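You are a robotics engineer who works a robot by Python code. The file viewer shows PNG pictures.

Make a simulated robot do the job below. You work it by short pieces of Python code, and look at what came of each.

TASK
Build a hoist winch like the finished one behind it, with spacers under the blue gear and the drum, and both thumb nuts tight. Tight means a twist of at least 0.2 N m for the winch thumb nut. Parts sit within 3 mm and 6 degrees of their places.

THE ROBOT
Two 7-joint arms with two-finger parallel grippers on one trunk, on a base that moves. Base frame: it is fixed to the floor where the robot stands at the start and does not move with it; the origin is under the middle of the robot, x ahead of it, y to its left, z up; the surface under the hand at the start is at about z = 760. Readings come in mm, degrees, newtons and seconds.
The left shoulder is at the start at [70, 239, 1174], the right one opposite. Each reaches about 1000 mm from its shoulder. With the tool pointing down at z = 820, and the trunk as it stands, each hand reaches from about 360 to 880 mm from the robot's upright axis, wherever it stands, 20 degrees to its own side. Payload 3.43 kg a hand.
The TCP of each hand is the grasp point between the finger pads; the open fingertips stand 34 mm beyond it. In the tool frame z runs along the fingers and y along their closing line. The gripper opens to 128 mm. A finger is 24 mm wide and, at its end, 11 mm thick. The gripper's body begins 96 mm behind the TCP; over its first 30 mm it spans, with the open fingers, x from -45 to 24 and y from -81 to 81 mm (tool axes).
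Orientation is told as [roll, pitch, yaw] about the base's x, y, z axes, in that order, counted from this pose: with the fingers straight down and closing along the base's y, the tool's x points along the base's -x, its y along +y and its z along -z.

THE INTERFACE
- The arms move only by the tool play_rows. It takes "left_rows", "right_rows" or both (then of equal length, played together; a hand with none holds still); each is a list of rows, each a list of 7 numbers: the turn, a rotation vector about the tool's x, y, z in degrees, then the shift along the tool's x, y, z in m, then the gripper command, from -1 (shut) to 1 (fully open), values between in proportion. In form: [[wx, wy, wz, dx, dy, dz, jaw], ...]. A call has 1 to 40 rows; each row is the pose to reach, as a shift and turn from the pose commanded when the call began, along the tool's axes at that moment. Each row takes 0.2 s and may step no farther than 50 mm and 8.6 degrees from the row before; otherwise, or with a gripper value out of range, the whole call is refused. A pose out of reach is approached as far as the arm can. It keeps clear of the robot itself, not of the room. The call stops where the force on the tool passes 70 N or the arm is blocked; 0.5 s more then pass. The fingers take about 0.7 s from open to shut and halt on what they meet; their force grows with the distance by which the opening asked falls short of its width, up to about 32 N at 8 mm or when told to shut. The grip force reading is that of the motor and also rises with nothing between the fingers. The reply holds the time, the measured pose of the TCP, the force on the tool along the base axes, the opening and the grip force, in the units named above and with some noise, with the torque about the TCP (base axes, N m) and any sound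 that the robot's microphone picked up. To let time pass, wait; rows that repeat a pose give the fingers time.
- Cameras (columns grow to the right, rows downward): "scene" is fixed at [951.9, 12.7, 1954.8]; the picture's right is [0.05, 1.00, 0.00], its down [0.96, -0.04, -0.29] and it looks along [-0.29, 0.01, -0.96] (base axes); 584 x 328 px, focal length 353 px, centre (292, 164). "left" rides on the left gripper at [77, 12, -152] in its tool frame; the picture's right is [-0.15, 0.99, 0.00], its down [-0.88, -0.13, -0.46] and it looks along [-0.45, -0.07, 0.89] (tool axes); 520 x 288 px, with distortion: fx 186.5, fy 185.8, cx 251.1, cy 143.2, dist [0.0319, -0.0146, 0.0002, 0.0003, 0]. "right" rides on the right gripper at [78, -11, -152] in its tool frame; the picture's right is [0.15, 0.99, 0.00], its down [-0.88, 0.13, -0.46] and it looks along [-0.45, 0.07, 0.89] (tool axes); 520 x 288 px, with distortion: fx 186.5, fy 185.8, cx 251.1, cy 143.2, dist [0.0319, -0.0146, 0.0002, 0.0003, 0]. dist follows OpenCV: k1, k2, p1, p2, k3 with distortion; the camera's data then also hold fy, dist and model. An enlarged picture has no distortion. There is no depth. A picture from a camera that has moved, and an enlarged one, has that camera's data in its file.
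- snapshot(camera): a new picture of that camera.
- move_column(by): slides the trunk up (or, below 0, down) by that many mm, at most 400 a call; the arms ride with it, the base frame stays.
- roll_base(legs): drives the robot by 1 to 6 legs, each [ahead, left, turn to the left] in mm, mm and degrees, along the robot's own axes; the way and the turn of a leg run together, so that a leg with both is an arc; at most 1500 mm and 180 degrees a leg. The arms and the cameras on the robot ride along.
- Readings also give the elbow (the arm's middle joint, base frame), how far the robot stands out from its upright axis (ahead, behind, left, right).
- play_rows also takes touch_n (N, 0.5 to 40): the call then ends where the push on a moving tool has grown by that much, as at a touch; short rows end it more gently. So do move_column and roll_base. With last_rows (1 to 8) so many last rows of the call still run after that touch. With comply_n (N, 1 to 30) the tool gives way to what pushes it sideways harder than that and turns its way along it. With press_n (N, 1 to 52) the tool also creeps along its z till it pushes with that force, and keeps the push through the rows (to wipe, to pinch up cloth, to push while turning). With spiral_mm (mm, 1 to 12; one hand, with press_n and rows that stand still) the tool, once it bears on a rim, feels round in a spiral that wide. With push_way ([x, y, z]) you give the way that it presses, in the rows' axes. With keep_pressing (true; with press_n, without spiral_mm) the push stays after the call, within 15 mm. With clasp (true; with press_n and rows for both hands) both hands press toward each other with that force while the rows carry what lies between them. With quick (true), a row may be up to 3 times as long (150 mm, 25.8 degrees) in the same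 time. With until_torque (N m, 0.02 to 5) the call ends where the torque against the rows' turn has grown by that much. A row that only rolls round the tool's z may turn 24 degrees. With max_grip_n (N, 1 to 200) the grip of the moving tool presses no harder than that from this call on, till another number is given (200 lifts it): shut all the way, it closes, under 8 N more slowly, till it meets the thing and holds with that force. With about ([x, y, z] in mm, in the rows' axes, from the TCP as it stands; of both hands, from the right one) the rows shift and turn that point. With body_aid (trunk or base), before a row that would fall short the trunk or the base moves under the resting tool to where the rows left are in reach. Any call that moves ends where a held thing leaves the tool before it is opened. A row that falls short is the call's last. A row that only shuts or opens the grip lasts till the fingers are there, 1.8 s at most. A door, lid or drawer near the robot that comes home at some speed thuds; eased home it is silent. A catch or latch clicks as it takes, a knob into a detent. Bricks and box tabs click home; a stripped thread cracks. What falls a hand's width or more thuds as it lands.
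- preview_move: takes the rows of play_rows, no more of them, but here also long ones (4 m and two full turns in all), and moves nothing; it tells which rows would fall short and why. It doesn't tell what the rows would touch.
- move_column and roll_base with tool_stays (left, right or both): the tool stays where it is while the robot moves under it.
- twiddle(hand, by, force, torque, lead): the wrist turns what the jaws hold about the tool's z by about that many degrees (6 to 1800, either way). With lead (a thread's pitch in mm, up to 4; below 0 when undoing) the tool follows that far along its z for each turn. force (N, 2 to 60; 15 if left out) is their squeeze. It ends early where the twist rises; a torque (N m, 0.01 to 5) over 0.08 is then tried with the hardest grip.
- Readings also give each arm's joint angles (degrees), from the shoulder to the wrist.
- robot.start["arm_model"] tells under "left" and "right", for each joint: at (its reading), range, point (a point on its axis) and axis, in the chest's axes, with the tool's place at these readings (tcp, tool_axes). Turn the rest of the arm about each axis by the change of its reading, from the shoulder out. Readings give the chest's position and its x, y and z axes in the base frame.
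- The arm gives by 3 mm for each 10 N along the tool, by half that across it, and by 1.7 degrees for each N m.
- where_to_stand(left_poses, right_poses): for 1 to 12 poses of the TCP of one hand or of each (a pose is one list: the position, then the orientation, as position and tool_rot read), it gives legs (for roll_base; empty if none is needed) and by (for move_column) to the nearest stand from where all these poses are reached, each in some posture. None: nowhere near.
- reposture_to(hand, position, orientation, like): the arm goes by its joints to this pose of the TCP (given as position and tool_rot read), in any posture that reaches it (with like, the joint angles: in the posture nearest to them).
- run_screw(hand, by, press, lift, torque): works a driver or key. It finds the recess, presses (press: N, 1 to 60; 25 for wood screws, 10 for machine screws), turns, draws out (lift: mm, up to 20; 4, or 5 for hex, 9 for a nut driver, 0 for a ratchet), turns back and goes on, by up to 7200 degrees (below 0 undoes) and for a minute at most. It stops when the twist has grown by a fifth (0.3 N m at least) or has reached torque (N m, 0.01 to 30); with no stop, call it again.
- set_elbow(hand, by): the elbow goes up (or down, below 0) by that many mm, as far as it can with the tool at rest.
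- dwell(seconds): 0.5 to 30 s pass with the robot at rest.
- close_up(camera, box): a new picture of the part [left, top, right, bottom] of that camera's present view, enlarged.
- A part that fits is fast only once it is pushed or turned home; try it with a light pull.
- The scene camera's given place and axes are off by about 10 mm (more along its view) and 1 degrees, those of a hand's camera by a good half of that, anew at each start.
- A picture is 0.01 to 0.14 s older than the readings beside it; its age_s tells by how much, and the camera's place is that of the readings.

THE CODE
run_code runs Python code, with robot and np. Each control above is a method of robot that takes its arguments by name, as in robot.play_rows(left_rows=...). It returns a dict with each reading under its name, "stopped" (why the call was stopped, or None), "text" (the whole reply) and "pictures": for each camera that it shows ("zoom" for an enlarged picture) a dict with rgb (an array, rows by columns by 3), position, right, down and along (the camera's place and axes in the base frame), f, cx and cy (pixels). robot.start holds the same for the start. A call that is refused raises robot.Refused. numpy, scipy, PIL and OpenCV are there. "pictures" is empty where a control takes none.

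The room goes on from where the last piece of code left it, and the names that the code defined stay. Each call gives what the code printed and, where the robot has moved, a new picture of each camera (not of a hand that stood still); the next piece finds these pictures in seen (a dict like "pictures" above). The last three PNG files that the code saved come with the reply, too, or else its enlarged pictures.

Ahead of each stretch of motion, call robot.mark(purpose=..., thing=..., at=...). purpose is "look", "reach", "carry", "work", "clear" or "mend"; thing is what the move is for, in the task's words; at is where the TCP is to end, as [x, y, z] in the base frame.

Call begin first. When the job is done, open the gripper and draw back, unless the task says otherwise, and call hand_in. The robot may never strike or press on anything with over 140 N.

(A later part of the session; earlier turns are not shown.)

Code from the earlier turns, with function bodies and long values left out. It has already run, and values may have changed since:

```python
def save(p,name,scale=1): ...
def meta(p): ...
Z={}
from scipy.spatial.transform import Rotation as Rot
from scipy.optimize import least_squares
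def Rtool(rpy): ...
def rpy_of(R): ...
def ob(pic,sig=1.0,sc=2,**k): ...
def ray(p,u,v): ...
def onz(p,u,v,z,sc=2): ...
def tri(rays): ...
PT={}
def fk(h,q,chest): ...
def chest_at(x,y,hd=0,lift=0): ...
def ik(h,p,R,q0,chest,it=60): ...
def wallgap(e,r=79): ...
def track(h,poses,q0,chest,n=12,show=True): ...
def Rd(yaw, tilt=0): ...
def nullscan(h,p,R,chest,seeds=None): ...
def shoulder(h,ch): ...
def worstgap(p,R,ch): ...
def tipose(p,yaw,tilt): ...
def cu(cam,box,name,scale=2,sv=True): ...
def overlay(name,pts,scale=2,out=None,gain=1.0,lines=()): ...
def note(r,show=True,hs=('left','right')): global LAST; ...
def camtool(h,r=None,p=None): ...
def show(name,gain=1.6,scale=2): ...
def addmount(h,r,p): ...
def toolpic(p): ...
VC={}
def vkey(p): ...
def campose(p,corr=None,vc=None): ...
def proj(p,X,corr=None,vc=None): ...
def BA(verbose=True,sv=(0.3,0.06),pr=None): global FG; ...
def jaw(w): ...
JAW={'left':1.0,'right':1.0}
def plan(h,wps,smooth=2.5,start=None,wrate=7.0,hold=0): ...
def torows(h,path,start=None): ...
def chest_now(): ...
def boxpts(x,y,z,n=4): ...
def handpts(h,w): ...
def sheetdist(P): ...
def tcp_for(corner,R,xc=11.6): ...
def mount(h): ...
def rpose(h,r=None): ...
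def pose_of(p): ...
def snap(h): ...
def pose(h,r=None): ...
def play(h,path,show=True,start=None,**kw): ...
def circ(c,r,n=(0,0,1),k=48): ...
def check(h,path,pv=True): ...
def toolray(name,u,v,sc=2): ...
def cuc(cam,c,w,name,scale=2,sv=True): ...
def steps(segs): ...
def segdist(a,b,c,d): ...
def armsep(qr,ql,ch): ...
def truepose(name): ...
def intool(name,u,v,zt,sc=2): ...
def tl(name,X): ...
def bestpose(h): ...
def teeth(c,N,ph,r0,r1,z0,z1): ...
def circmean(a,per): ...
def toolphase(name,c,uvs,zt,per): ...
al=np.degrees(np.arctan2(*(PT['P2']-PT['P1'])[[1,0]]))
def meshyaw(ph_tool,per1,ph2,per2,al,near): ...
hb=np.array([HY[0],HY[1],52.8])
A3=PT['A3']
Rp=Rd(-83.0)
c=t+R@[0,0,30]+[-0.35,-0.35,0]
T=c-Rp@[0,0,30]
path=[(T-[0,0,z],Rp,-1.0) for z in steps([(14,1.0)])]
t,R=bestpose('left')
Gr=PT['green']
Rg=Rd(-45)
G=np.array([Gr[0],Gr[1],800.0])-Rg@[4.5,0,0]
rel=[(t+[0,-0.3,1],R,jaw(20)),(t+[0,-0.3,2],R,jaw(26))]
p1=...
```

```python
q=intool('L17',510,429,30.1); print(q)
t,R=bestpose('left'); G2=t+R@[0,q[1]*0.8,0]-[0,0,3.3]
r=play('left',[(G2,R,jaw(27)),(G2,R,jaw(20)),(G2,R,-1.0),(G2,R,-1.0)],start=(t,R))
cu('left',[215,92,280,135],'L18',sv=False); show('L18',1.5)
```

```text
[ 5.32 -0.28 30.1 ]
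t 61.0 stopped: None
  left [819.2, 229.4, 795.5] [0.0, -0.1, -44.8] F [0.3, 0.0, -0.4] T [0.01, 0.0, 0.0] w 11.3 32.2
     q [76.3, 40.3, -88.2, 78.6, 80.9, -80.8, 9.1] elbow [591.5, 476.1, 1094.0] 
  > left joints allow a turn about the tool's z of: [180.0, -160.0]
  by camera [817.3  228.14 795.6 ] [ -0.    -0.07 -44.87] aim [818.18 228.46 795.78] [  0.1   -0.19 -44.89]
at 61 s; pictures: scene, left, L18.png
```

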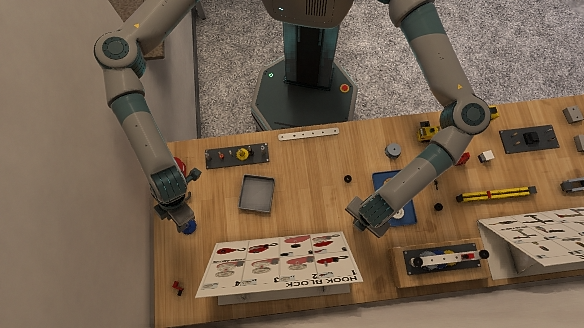

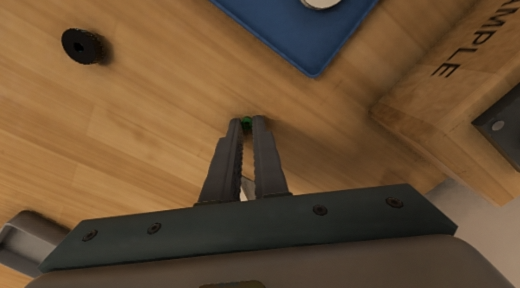

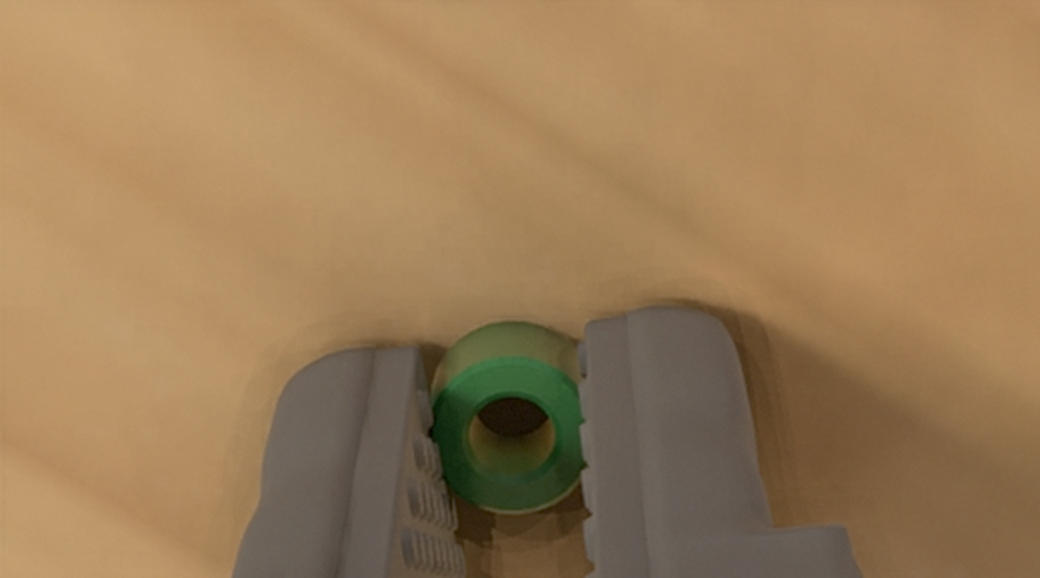

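```python
HG=intool('L18',511,434,26.6); print(HG)
A2=PT['A2']; Rp=Rd(-86); hb=np.array([HG[0],HG[1],35.5]); T=A2+[0,0,5]-Rp@hb
t,R=bestpose('left')
path=plan('left',[(t+[0,0,25],R,None,16),(t+[-50,-60,85],Rd(-52),None,40),(T+[45,35,30],Rp,None,46),(T+[0,0,16],Rp,None,25),(T,Rp,None,7)],start=(t,R),hold=1)
check('left',path,pv=False)
robot.mark(purpose='carry',thing='green spacer',at=[float(T[0]),float(T[1]),804.0])
r=play('left',path,start=(t,R))
cu('left',[190,0,310,135],'L19',sv=False); overlay('L19',[PT[k] for k in ['pt','P2','s2','s3','A3','A2']],gain=1.7)
cu('left',[210,75,290,135],'L19b',sv=False); overlay('L19b',[PT[k] for k in ['pt','A3','A2']],gain=1.7)
```

```text
[ 6.27 -0.02 26.6 ]
20 rows {'wall': 247.25, 'sheet': 61.35, 'lowz': 895.05, 'elb': 556.09, 'worst': 1000000000.0, 'err': 0.0} [ 82.  -6. -91.  79.  82. -89.  14.] [ 584.  139. 1112.]
t 66.1 stopped: None
  left [555.5, -196.2, 863.3] [0.0, -0.1, -85.9] F [0.6, -0.5, 0.0] T [0.02, -0.04, 0.01] w 11.4 32.8
     q [81.9, -5.6, -90.7, 80.7, 81.7, -88.6, 15.6] elbow [586.0, 140.7, 1114.0] 
  > left joints allow a turn about the tool's z of: [180.0, -160.0]
  by camera [ 554.19 -198.29  863.86] [  0.04  -0.12 -85.91] aim [ 556.58 -197.45  864.3 ] [  0.   0. -86.]
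at 66 s; pictures: scene, left, L19.png, L19b.png
```

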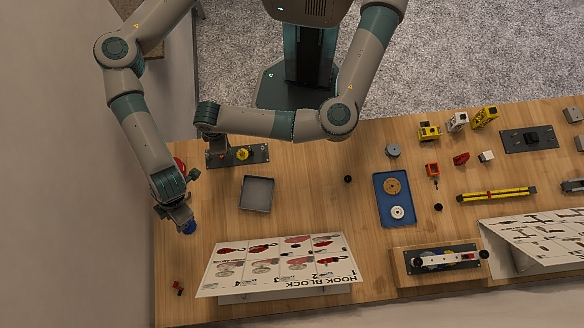

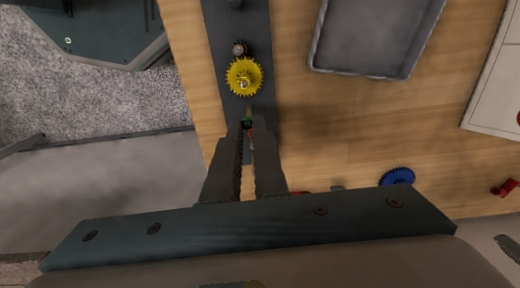

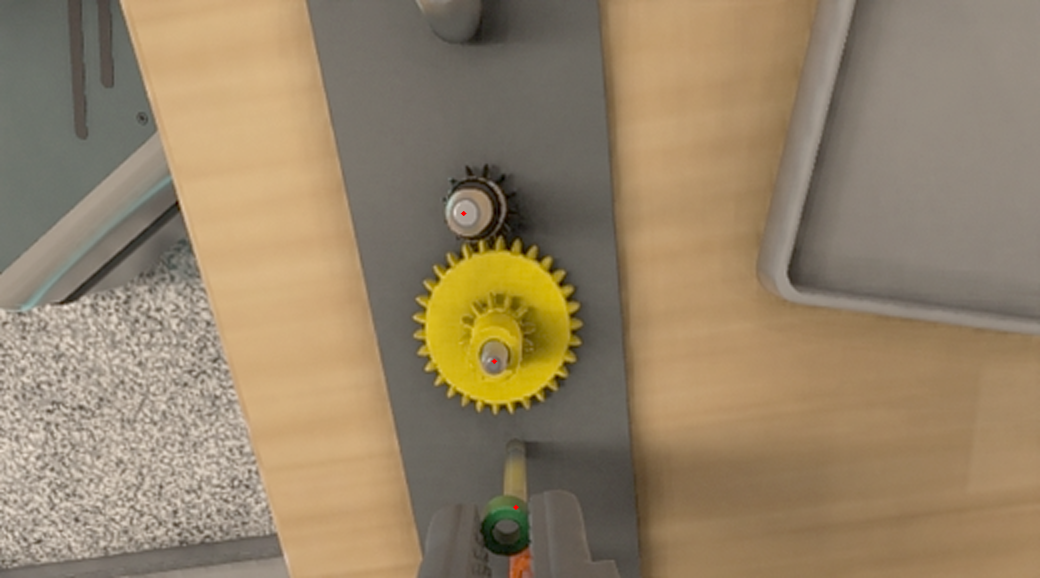

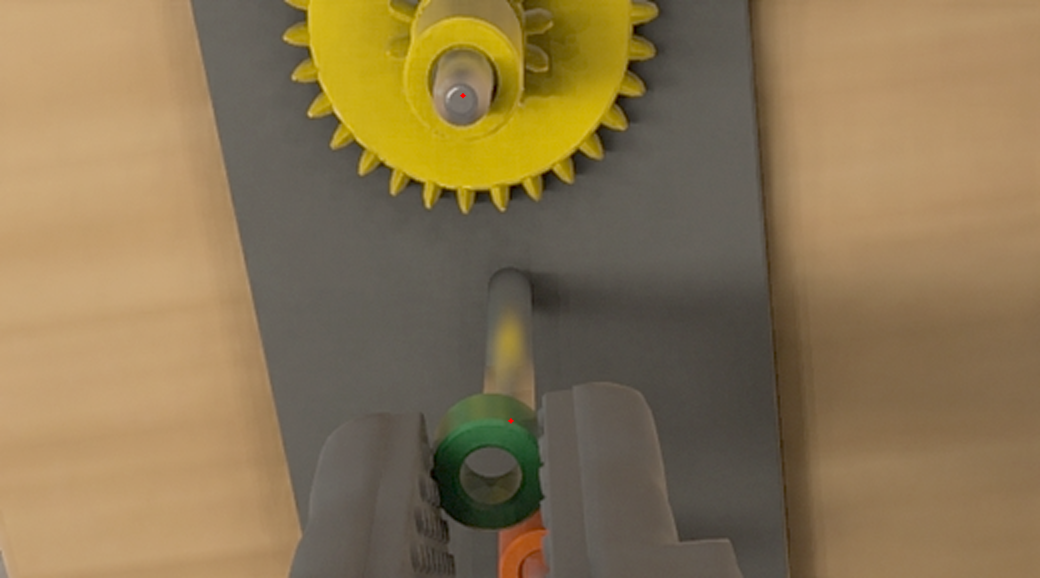

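```python
def resect(obs,sv=(1.0,0.1)):
    key=vkey(Z[obs[0][0]])
    def res(x):
        r=[(proj(Z[k],X,None,{key:x})-[u/2,v/2])/(0.4*s) for k,X,u,v,s in obs]
        return np.r_[np.concatenate(r),x/np.repeat(sv,3)]
    s=least_squares(res,np.zeros(6)); VC[key]=s.x; print('resect',s.x,'max res',np.abs(s.fun[:-6]).max())
ZP=768.2
def foot(n): return np.array([PT[n][0],PT[n][1],ZP])
resect([('L19b',PT['A3'],461,100,1.5),('L19b',foot('A2'),510,289,2.5),('L19',PT['pt'],465,213,3)])
t,R=truepose('L19'); print(t,rpy_of(R),'bottom-axle',t+R@hb-A2, intool('L19b',491,475,26.6))
for uv in [(553,18),(551,60),(388,48),(389,6)]:
    X=onz('L19b',*uv,781); print(np.degrees(np.arctan2(*(X-A3)[[1,0]]))%30, np.linalg.norm((X-A3)[:2]))
for uv in [(465,213),(502,211),(430,209),(538,200),(393,195)]:
    X=onz('L19b',*uv,774); print(np.degrees(np.arctan2(*(X-A3)[[1,0]]))%12, np.linalg.norm((X-A3)[:2]))
```

```text
resect [ 0.13 -0.43  0.54  0.05  0.01 -0.01] max res 0.9706620214285521
[ 554.38 -198.03  863.11] [  0.05  -0.07 -85.9 ] bottom-axle [-2.18 -0.62  3.8 ] [ 6.18  0.14 26.6 ]
6.960438949403657 10.551268698299593
9.49343914337038 10.566546469892536
4.36143951274866 10.337916377248158
6.707058553959683 10.505888900761711
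11.169553723831385 23.862896726868314
11.117512134192282 23.885792497185513
11.88372975996964 24.006165080499432
11.25755103582813 23.74836143982428
11.350694769632014 23.941906916734013
at 66 s; pictures: none, as the robot has not moved
```

```python
T=A2+[0,0,2.5]-Rp@hb
path=[(T,Rp,-1.0)]+[(T-[0,0,z],Rp,-1.0) for z in steps([(7,1.4),(45,5),(6,1.5)])]
path+=[path[-1]]
r=play('left',path,start=(t,R),touch_n=9)
cu('left',[200,60,300,170],'L20',sv=False); show('L20',1.7)
```

```text
t 70.3 stopped: None
  left [557.8, -197.4, 804.8] [-0.2, 0.0, -86.4] F [-2.0, 0.6, 0.9] T [-0.03, 0.06, 0.0] w 11.4 31.3
     q [77.1, -6.0, -93.4, 77.6, 77.7, -85.2, 13.1] elbow [575.4, 139.0, 1079.0] 
  > left joints allow a turn about the tool's z of: [180.0, -180.0]
  by camera [ 556.36 -196.8   804.15] [ -0.07  -0.1  -86.3 ] aim [ 556.58 -197.45  803.8 ] [  0.   0. -86.]
at 70 s; pictures: scene, left, L20.png
```

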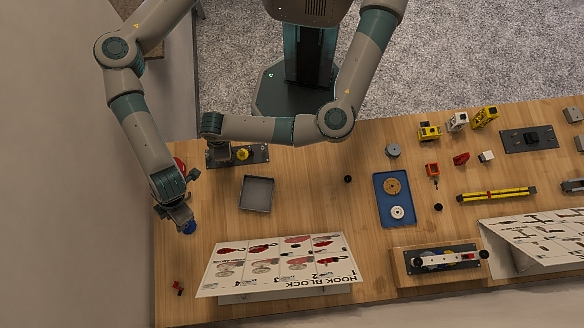

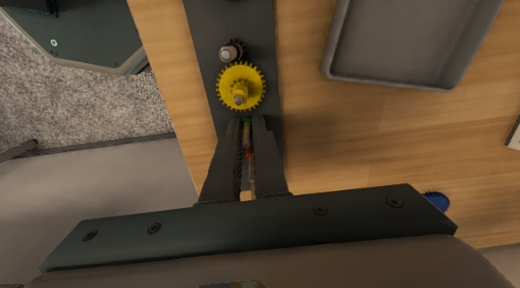

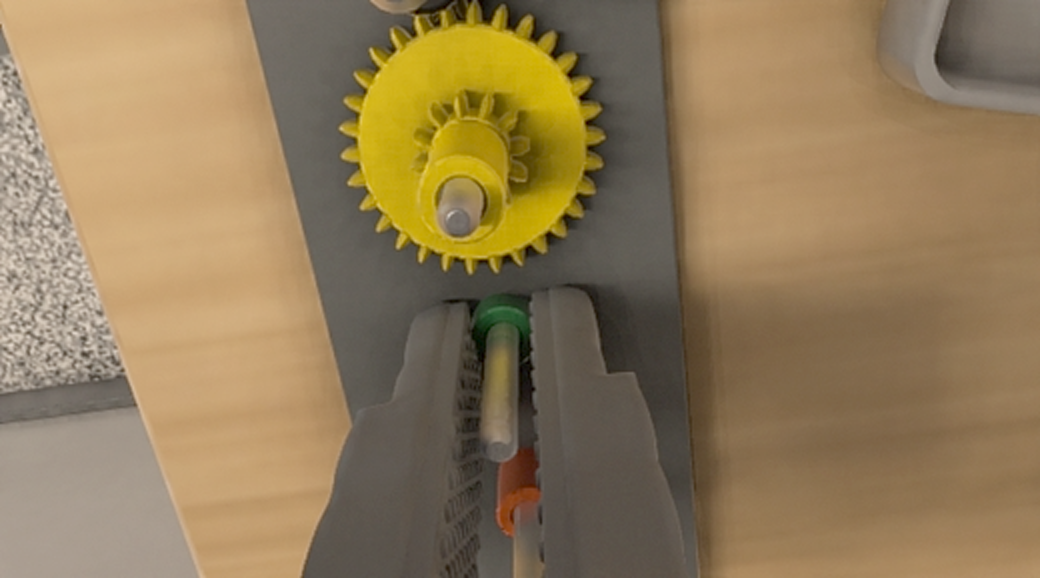

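```python
t,R=bestpose('left'); D=PT['drum']; print(D); Rg=Rd(-62); G=np.array([D[0],D[1],809.0])
rel=[(t+[-0.3,0,0],R,jaw(19)),(t+[-0.3,0,0.5],R,jaw(24))]; JAW['left']=jaw(24)
p1=rel+plan('left',[(t+[0,0,95],R,28,26),([G[0]+10,G[1]-90,900],Rd(-66),68,46),([G[0],G[1],850],Rg,68,32),(G+[0,0,8],Rg,66,16),(G,Rg,64,7)],start=(t+[-0.3,0,0.5],R),hold=1)
check('left',p1,pv=False); print([np.round(p) for p,_,_ in p1[:10]])
robot.mark(purpose='reach',thing='drum',at=(G-[0,0,5]).tolist())
r=play('left',p1,start=(t,R))
cu('left',[195,85,300,160],'L21',sv=False); overlay('L21',[D],gain=1.3)
cuc('scene',(237,155),50,'S21',sv=False); show('S21',1.6)
```

```text
[571.91 377.23 787.27]
26 rows {'wall': 248.06, 'sheet': 252.46, 'lowz': 900.26, 'elb': 555.86, 'worst': 1000000000.0, 'err': 0.0} [ 71.  75. -92. 129.  73. -77.   9.] [ 437.  676. 1127.]
[array([ 557., -197.,  804.]), array([ 557., -197.,  805.]), array([ 557., -197.,  811.]), array([ 557., -197.,  826.]), array([ 557., -197.,  850.]), array([ 557., -195.,  876.]), array([ 558., -179.,  892.]), array([ 560., -145.,  899.]), array([ 562., -100.,  900.]), array([564., -54., 900.])]
t 77.0 stopped: None
  left [570.6, 377.9, 810.9] [0.1, 0.0, -61.7] F [0.6, 0.8, 0.4] T [-0.02, 0.01, -0.01] w 64.6 0.1
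     q [69.5, 74.9, -90.3, 129.7, 72.5, -78.1, 9.9] elbow [434.0, 677.8, 1129.1] 
  > left joints allow a turn about the tool's z of: [180.0, -160.0]
  by camera [570.4  377.9  810.78] [  0.13   0.07 -61.82] aim [571.91 377.23 809.  ] [  0.   0. -62.]
at 77 s; pictures: scene, left, L21.png, S21.png
```

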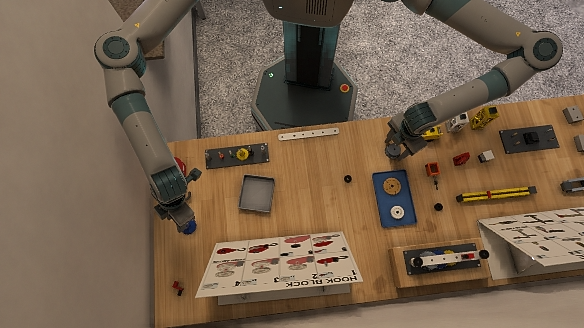

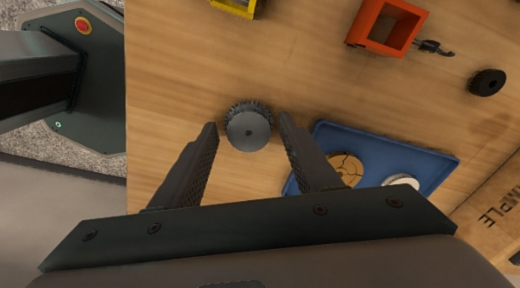

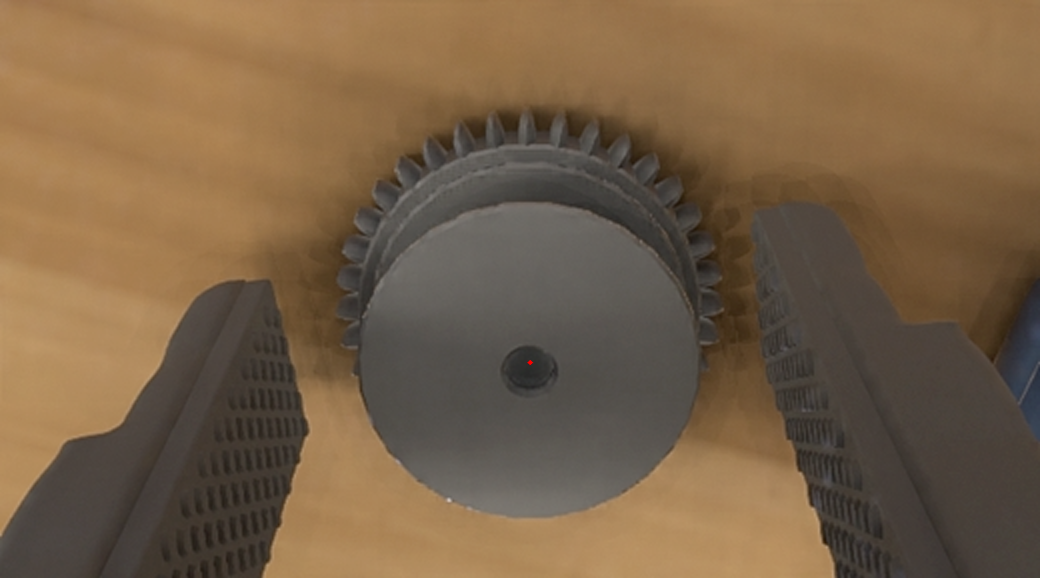

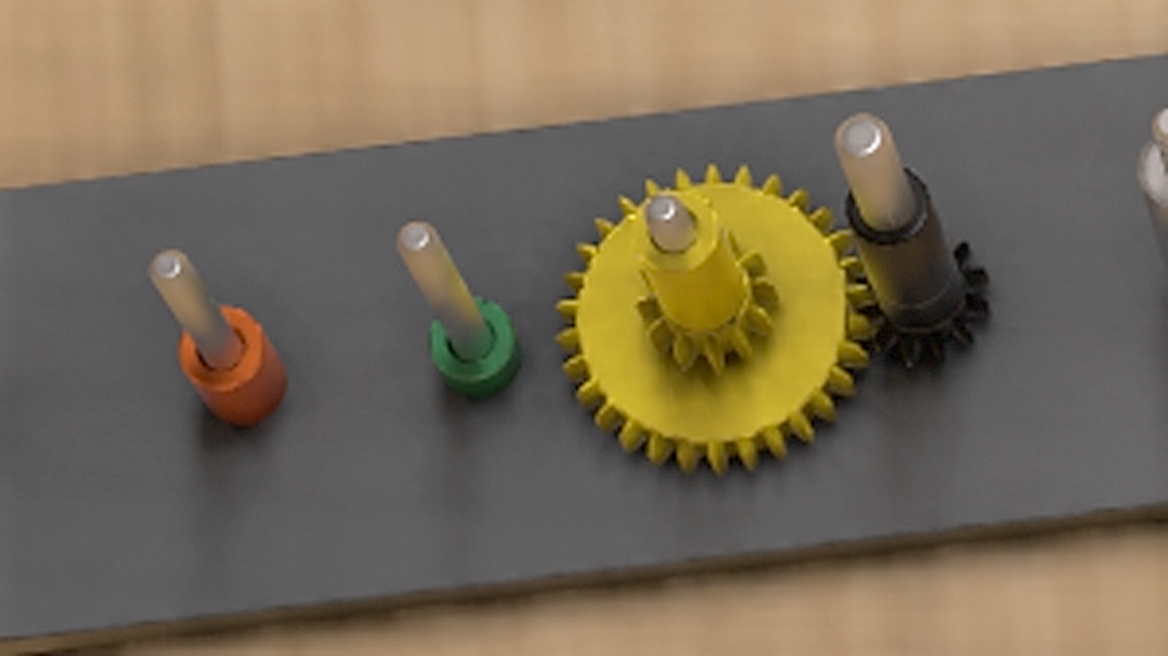

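```python
q=intool('L21',529,370,23.5); print(q)
for uv in [(361,365),(699,360),(527,202),(530,519)]: X=intool('L21',*uv,23.5)-q; print(np.hypot(X[0],X[1]))
c0=np.array([q[0],q[1],0])
overlay('L21',[],gain=1.3,lines=[tl('L21',circ(c0+[0,0,z],r)) for z,r in[(23.5,22),(50.5-11,22),(42.5,25),(50.5,28.5)]])
D_=PT['drum']
overlay('Rdrum',[],gain=1.6,lines=[circ(D_-[0,0,z],r) for z,r in[(0,22),(16,22),(19,25),(27,28.5)]])
```

```text
[-2.39  0.64 23.5 ]
22.503608911478754
22.82151867747303
23.353444995703498
23.160528544376703
at 77 s; pictures: L21.png, Rdrum.png
```

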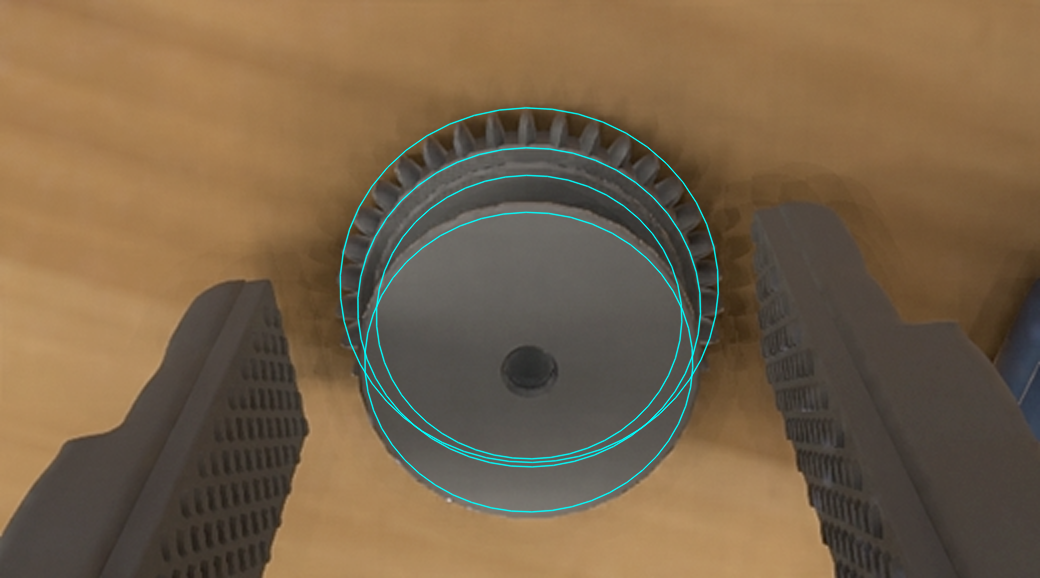

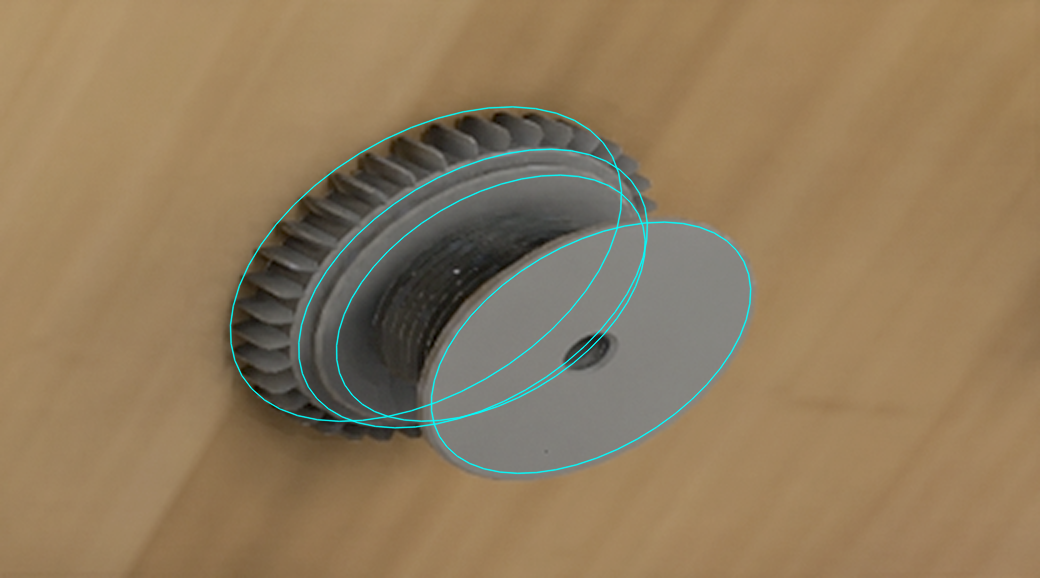

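```python
t,R=bestpose('left'); G2=t+R@[q[0],q[1],0]; G2[2]=795.6
mid=(t+G2)/2; mid[:2]=G2[:2]
r=play('left',[(mid+[0,0,3],R,jaw(65)),(G2+[0,0,4],R,jaw(65)),(G2+[0,0,1],R,jaw(65)),(G2,R,jaw(64)),(G2,R,jaw(61)),(G2,R,jaw(40)),(G2,R,jaw(40))],start=(t,R))
cu('left',[195,85,300,160],'L22',sv=False); show('L22',1.3)
```

```text
t 79.0 stopped: None
  left [571.4, 377.8, 794.7] [0.0, 0.0, -61.7] F [-0.3, -0.1, -0.1] T [0.01, 0.02, -0.04] w 55.8 32.4
     q [67.9, 74.0, -90.9, 128.5, 70.9, -76.7, 10.0] elbow [431.8, 678.0, 1121.9] 
  > left joints allow a turn about the tool's z of: [180.0, -160.0]
  by camera [571.57 376.19 795.38] [ -0.04   0.02 -61.8 ] aim [572.19 376.1  795.6 ] [  0.11   0.03 -61.76]
at 79 s; pictures: scene, left, L22.png
```

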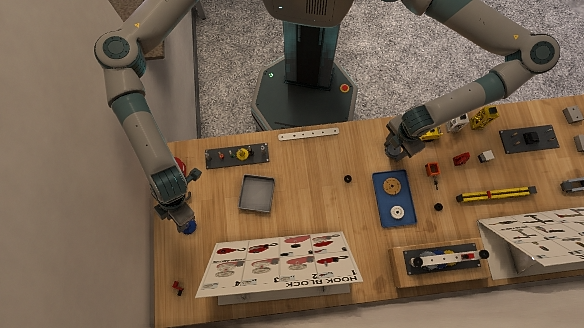

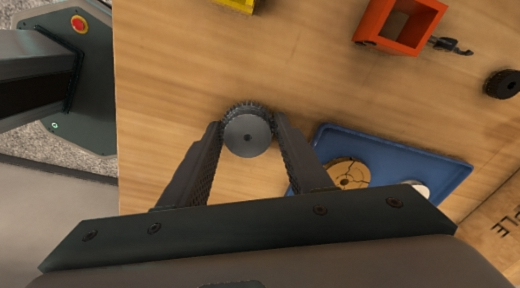

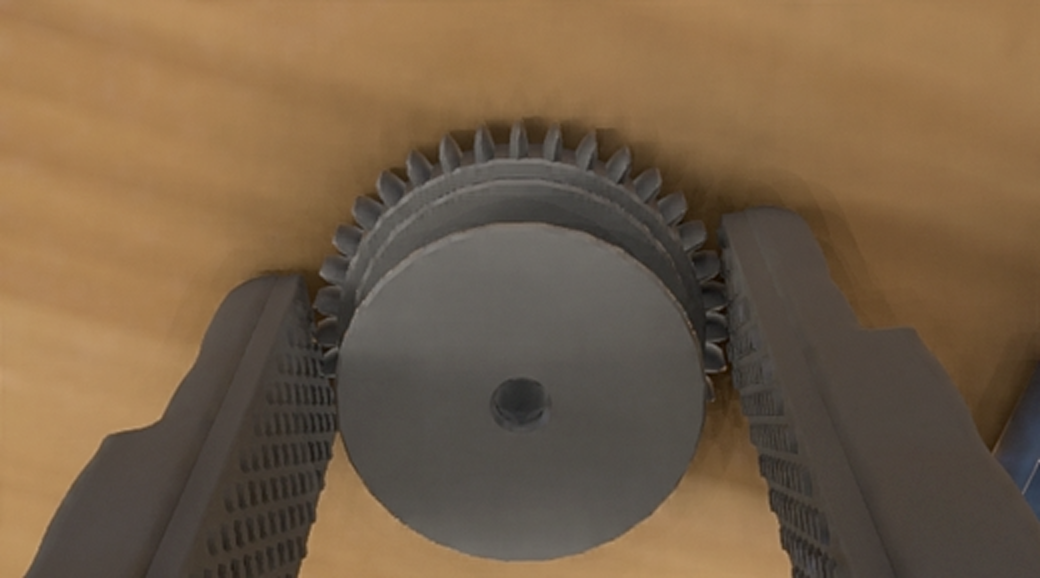

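```python
B=PT['blue']
resect([('R7',B,463,202,1)])
t,R=truepose('R7'); print(t,rpy_of(R),B)
Rb=Rd(-62,24); G=tcp_for([B[0],B[1],760.3+18.8+2.3],Rb,xc=6)
path=plan('right',[(G+[-6,8,38],Rb,36,25),(G+[0,0,10],Rb,34,15),(G+[0,0,2],Rb,32,7)],start=(t,R),hold=1)
check('right',path,pv=False); print([worstgap(p,R_,chest_now())[0] for p,R_,j in path])
Rq=Rd(-80,24); T=tcp_for([A2[0],A2[1],828+21],Rq,xc=6)
p2=plan('right',[(G+[0,0,25],Rb,None,15),(G+[-40,70,85],Rd(-72,24),None,35),(T+[60,10,22],Rq,None,42),(T+[0,0,14],Rq,None,25),(T,Rq,None,7),(T-[0,0,50],Rq,None,25)],start=(G,Rb))
check('right',p2,pv=False); print([worstgap(p,R_,chest_now())[0] for p,R_,j in p2])
```

```text
resect [-0.03  1.1   0.35 -0.06 -0.    0.  ] max res 0.1496015589251698
[ 793.02 -334.58  920.99] [  0.28 -17.98 -50.09] [ 793.58 -342.55  796.98]
10 rows {'wall': 91.49, 'sheet': 83.15, 'lowz': 894.84, 'elb': 43.22, 'worst': 40.0, 'err': 0.0} [  86.   20. -110.   61.   72.  -71.   96.] [ 444. -357. 1143.]
[40, 41, 45, 51, 56, 59, 62, 63, 63, 63]
18 rows {'wall': 112.53, 'sheet': 83.76, 'lowz': 896.03, 'elb': 36.09, 'worst': 26.0, 'err': 0.0} [  90.   24. -112.  113.   71.  -92.  157.] [ 428. -385. 1168.]
[63, 61, 59, 58, 59, 58, 55, 51, 50, 48, 41, 32, 27, 26, 27, 29, 30, 30]
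at 79 s; pictures: none, as the robot has not moved
```

```python
robot.mark(purpose='reach',thing='blue gear',at=G.tolist())
r=play('right',path,start=(t,R))
cu('right',[205,85,305,150],'R23',sv=False)
overlay('R23',[B],gain=1.8,lines=[circ(B-[0,0,z],r_) for z,r_ in[(0,6.5),(36.7,28.5),(28.7,25.2)]])
```

```text
t 81.5 stopped: None
  right [789.2, -334.3, 817.6] [0.5, -24.4, -62.1] F [0.1, -0.8, -0.2] T [-0.03, 0.02, 0.04] w 32.3 0.2
     q [87.7, 20.6, -110.8, 63.7, 71.9, -70.7, 98.1] elbow [439.9, -366.0, 1149.2] gap 59
  > right joints allow a turn about the tool's z of: [80.0, -270.0]
  by camera [ 791.04 -334.74  816.59] [  0.37 -24.33 -61.99] aim [ 789.66 -335.18  816.9 ] [  0. -24. -62.]
at 82 s; pictures: scene, right, R23.png
```

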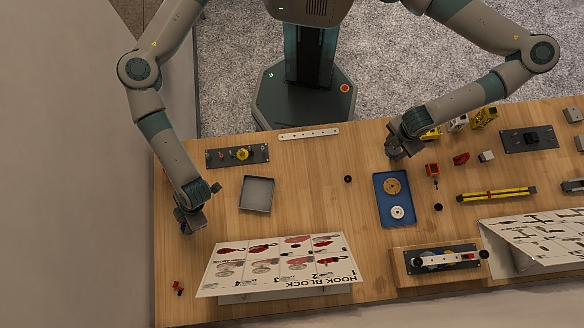

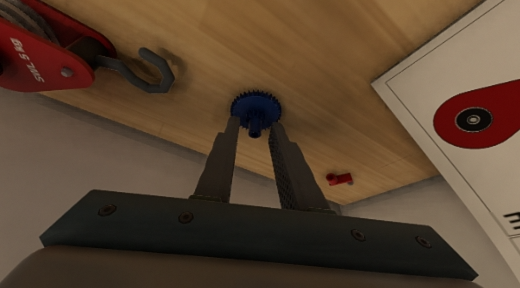

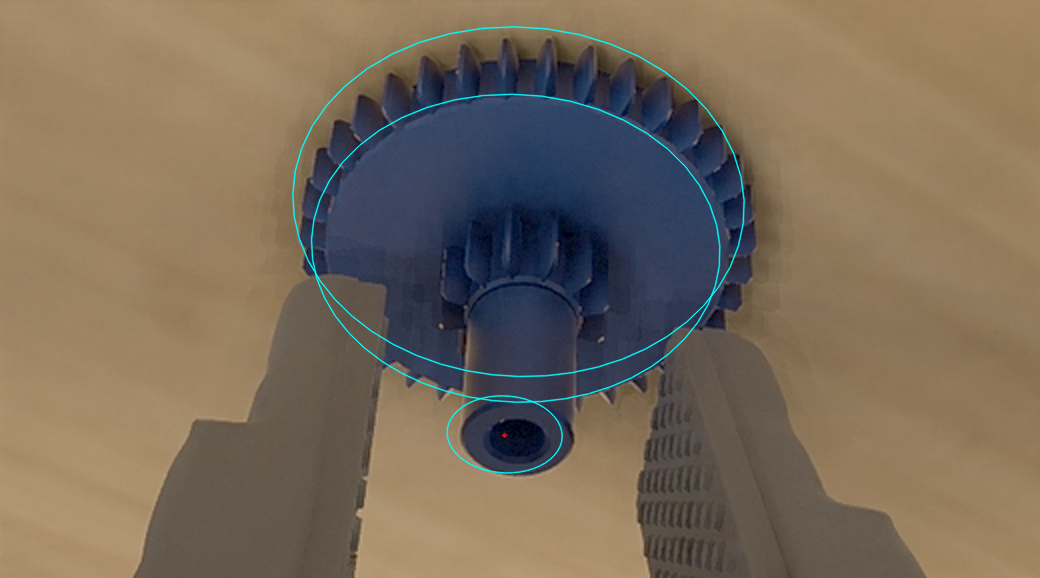

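```python
resect([('R23',B,517,439,1)])
t,R=truepose('R23'); q=R.T@(B-t); print(t,q)
Rb2=Rd(-62,24.2); G2=t+R@[0,q[1]*0.8,0]-[0,0,1.5]
r=play('right',[(G2,Rb2,jaw(25)),(G2,Rb2,jaw(19)),(G2,Rb2,-1.0),(G2,Rb2,-1.0)],start=(t,R))
cu('right',[205,85,305,150],'R24',sv=False); show('R24',2.0)
```

```text
resect [-1.26 -0.36  0.01  0.01 -0.04 -0.  ] max res 0.11370100053966326
[ 789.77 -335.36  816.35] [ 0.57 -0.13 21.  ]
t 83.0 stopped: None
  right [789.9, -334.1, 816.4] [-0.2, -24.1, -62.0] F [0.8, -0.3, 0.5] T [0.04, -0.01, 0.0] w 11.6 32.3
     q [87.6, 20.3, -110.7, 62.9, 72.4, -71.0, 97.3] elbow [442.9, -364.6, 1147.1] gap 61
  > right joints allow a turn about the tool's z of: [80.0, -270.0]
  by camera [ 789.42 -335.06  815.83] [ -0.35 -24.06 -61.85] aim [ 789.68 -335.41  814.85] [ -0.  -24.2 -62. ]
at 83 s; pictures: scene, right, R24.png
```

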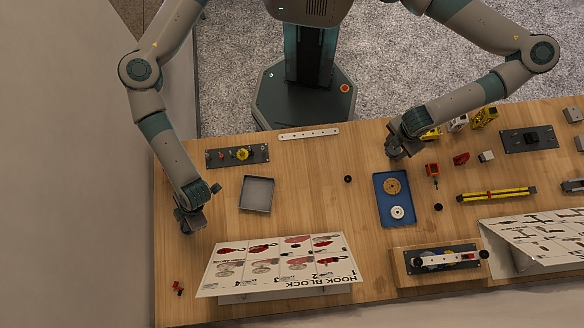

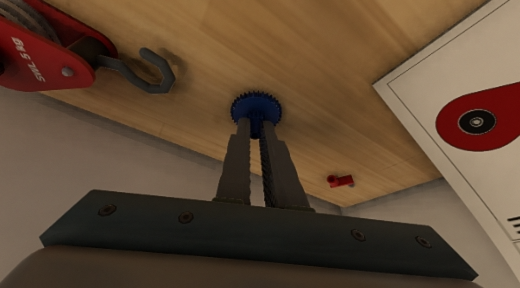

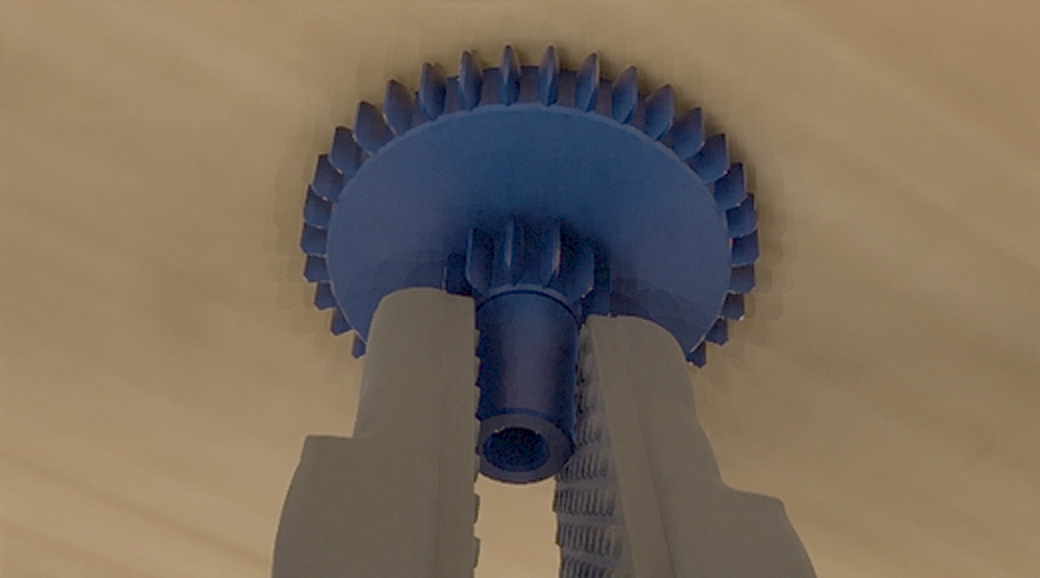

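```python
resect([('R24',B,516,449,1)])
t,R=truepose('R24'); print(t,rpy_of(R))
def wphase(name,c,uvs,z,per):
    P=np.array([onz(name,u,v,z)-c for u,v in uvs]); a=np.degrees(np.arctan2(P[:,1],P[:,0]))
    print('  ang',a%per,'rad',np.hypot(P[:,0],P[:,1])); return circmean(a,per)
phB=wphase('R24',B,[(508,44),(551,45),(594,53),(465,50),(425,62),(634,66)],761.3,10)
phBs=wphase('R24',B,[(513,214),(562,221),(470,228)],769,30)
HBtop=R.T@(B-t); HBbot=R.T@(B-[0,0,36.7]-t); RB=R.copy()
want=al+10*(0.5-(6.2-(al+180))/30); dy=(want-phB)%10; print(phB,phBs,want%10,[dy-10,dy-20,dy-30])
```

```text
resect [ 0.35 -0.29 -0.02  0.01  0.01  0.  ] max res 0.031599187789623784
[ 789.59 -334.67  815.57] [ -0.34 -24.05 -61.84]
  ang [2.08 2.41 2.5  2.   1.88 2.74] rad [28.91 28.87 28.75 28.87 28.83 28.74]
  ang [16.21 13.81 17.09] rad [10.66 10.49 10.7 ]
2.2672910561524238 15.712140028593797 7.733484018473973 [np.float64(-4.533807037678457), np.float64(-14.533807037678457), np.float64(-24.533807037678457)]
at 83 s; pictures: none, as the robot has not moved
```

```python
def Rz(a): return Rot.from_euler('z',a,degrees=True).as_matrix()
Rq=Rz(-24.53)@RB; T=A2+[0,0,6]-Rq@HBbot
p2=plan('right',[(t+[0,0,25],R,None,15),(t+[-40,70,88],Rz(-12)@RB,None,35),(T+[60,10,22],Rq,None,42),(T+[0,0,14],Rq,None,25),(T,Rq,None,7)],start=(t,R),hold=1)
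check('right',p2,pv=False)
robot.mark(purpose='carry',thing='blue gear',at=(T-[0,0,52]).tolist())
r=play('right',p2,start=(t,R))
cu('right',[200,0,330,150],'R25',sv=False); overlay('R25',[PT[k] for k in ['pt','P2','s2','s3','A3','A2','A1','s1','s4','P1']],gain=1.7)
cuc('scene',(232,153),50,'S25',sv=False); overlay('S25',[A2+[0,0,6+36.7]],gain=1.8,lines=[circ(A2+[0,0,6+8],28.5)])
```

```text
17 rows {'wall': 113.34, 'sheet': 83.48, 'lowz': 896.2, 'elb': 40.79, 'worst': 31.0, 'err': 0.0} [  95.   24. -109.  113.   80.  -96.  161.] [ 428. -385. 1201.]
t 86.6 stopped: None
  right [555.4, -182.1, 885.2] [-0.2, -24.1, -86.6] F [-0.9, -0.4, -0.2] T [0.0, -0.03, -0.02] w 11.6 32.1
     q [94.4, 24.2, -107.7, 113.5, 79.5, -96.6, 161.5] elbow [425.7, -385.3, 1199.8] gap 41
  > right joints allow a turn about the tool's z of: [10.0, -330.0]
  by camera [ 555.62 -182.18  885.58] [ -0.39 -24.09 -86.56] aim [ 555.76 -182.37  885.09] [ -0.34 -24.05 -86.37]
at 87 s; pictures: scene, right, R25.png, S25.png
```

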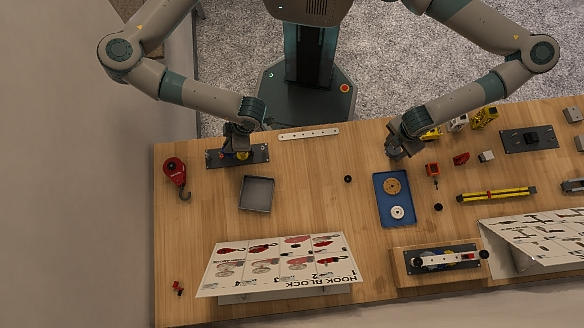

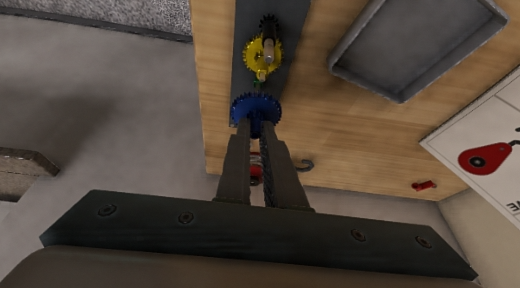

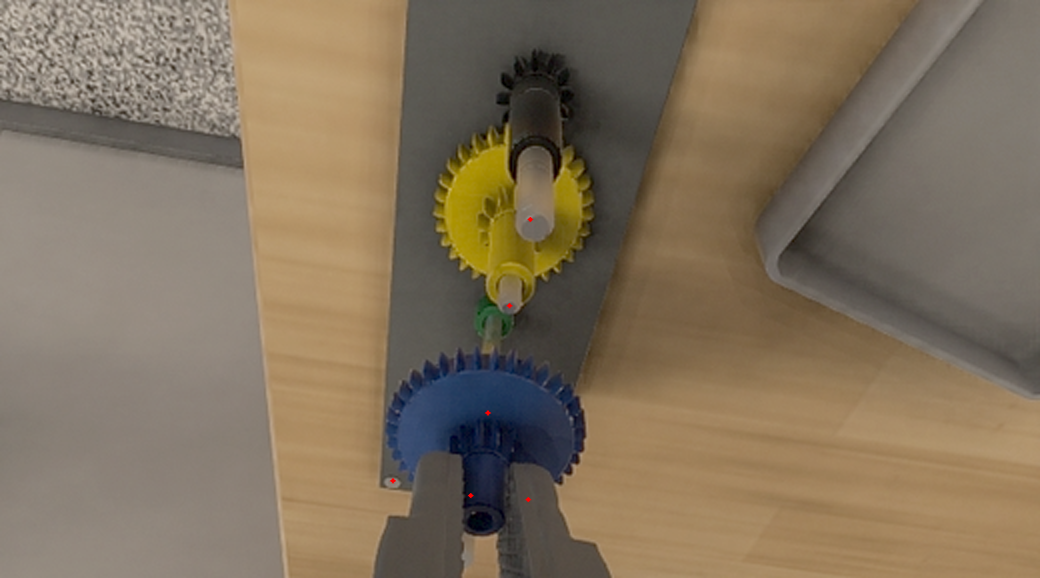

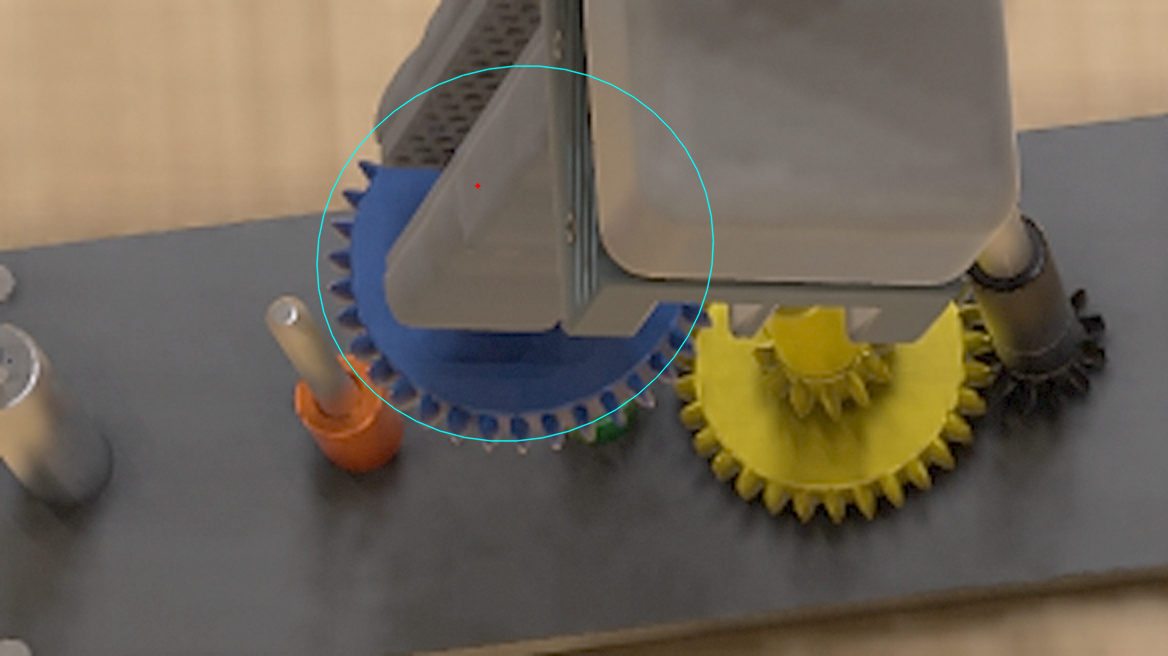

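```python
cu('right',[215,45,305,140],'R25b',sv=False)
cu('right',[222,62,292,102],'R25c',sv=False); overlay('R25c',[PT['A3']],gain=1.9,lines=[circ(foot('A2')+[0,0,9],6.4)])
resect([('R25',PT['A3'],509,308,1),('R25',PT['s1'],392,483,1),('R25',foot('A2')+[0,0,9],494,324,2)])
t,R=truepose('R25'); X=t+R@HBbot; print(t,rpy_of(R),X-A2)
ax=R@(HBtop-HBbot); ax/=np.linalg.norm(ax); print(ax)
overlay('S25',[],gain=1.8,lines=[circ(X+ax*7,28.5),circ(X+ax*8,25.2)],out='S25o')
overlay('R25b',[t+R@HBtop],gain=1.9,lines=[circ(X+ax*8,25.2)])
```

```text
resect [ 0.11 -0.56  0.36  0.04  0.03  0.  ] max res 0.5546405670600052
[ 555.73 -182.01  884.83] [ -0.38 -24.04 -86.55] [-0.1   0.36  5.73]
[ 0. -0.  1.]
at 87 s; pictures: R25c.png, S25o.png, R25b.png
```

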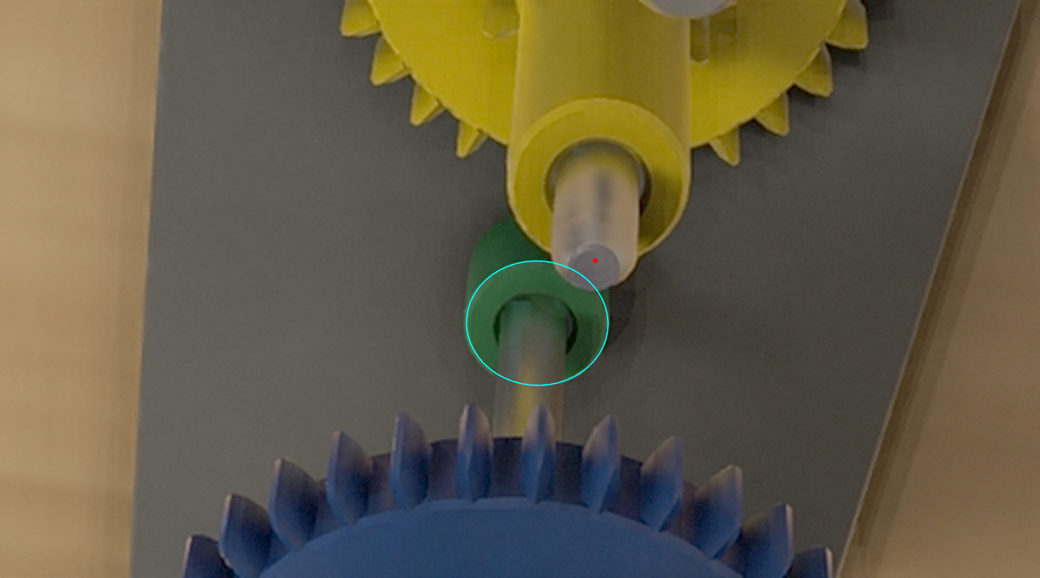

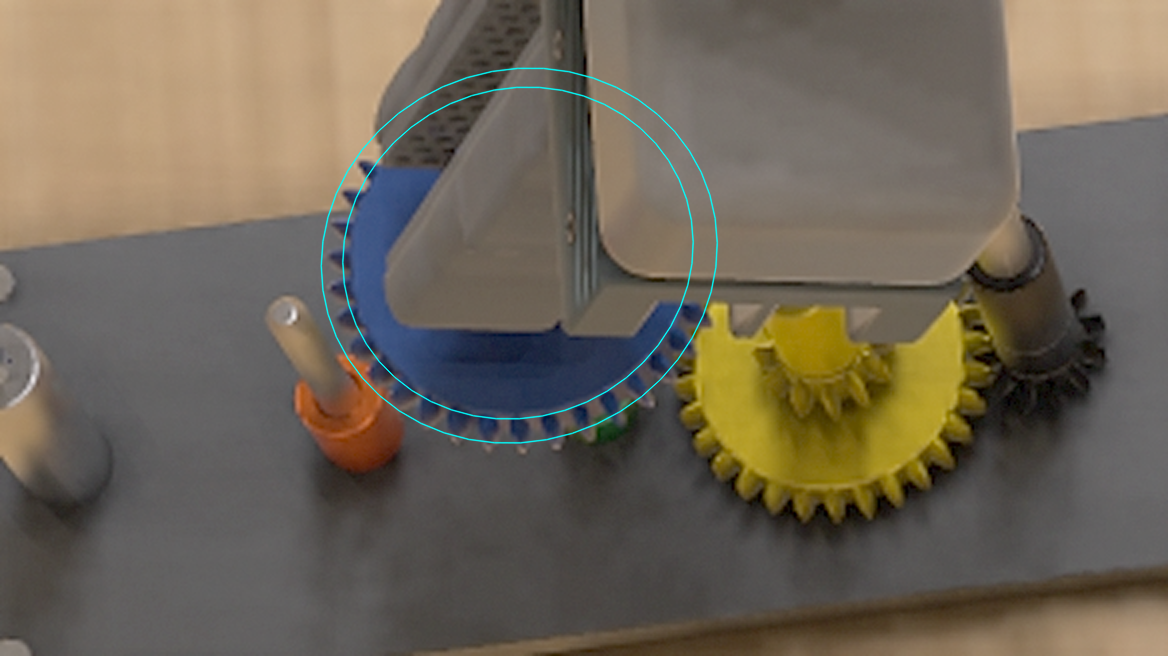

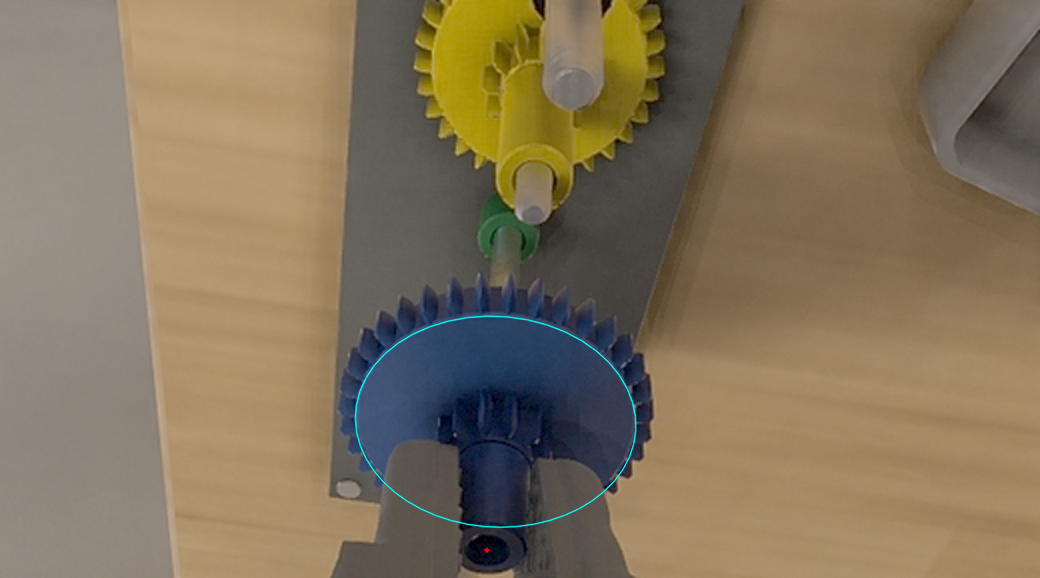

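```python
T=t+[0.25,-1.0,-1.5]
path=[(T,R,-1.0)]+[(T-[0,0,z],R,-1.0) for z in steps([(9,1.5),(32,4),(12.5,1.1)])]
r=play('right',path,start=(t,R),touch_n=9)
cu('right',[205,30,315,150],'R26',sv=False); show('R26',1.8)
```

```text
t 92.9 stopped: stopped in row 27 (right hand): the force on the tool changed by as much as was asked; the commanded pose now lies on the row's line, as far along as the tool got
  right [557.0, -181.7, 832.3] [-0.3, -24.2, -86.6] F [-0.6, -0.1, 2.7] T [-0.01, 0.0, -0.03] w 11.6 32.3
     q [90.3, 23.3, -110.7, 111.2, 74.9, -93.8, 162.0] elbow [430.5, -380.5, 1162.6] gap 45
  > right joints allow a turn about the tool's z of: [10.0, -330.0]
  > stopped in row 27 (right hand): the force on the tool changed by as much as was asked; the commanded pose now lies on the row's line, as far along as the tool got
  by camera [ 556.62 -182.06  832.19] [ -0.41 -24.13 -86.5 ] aim [ 555.98 -183.01  829.83] [ -0.38 -24.04 -86.55]
at 93 s; pictures: scene, right, R26.png
```

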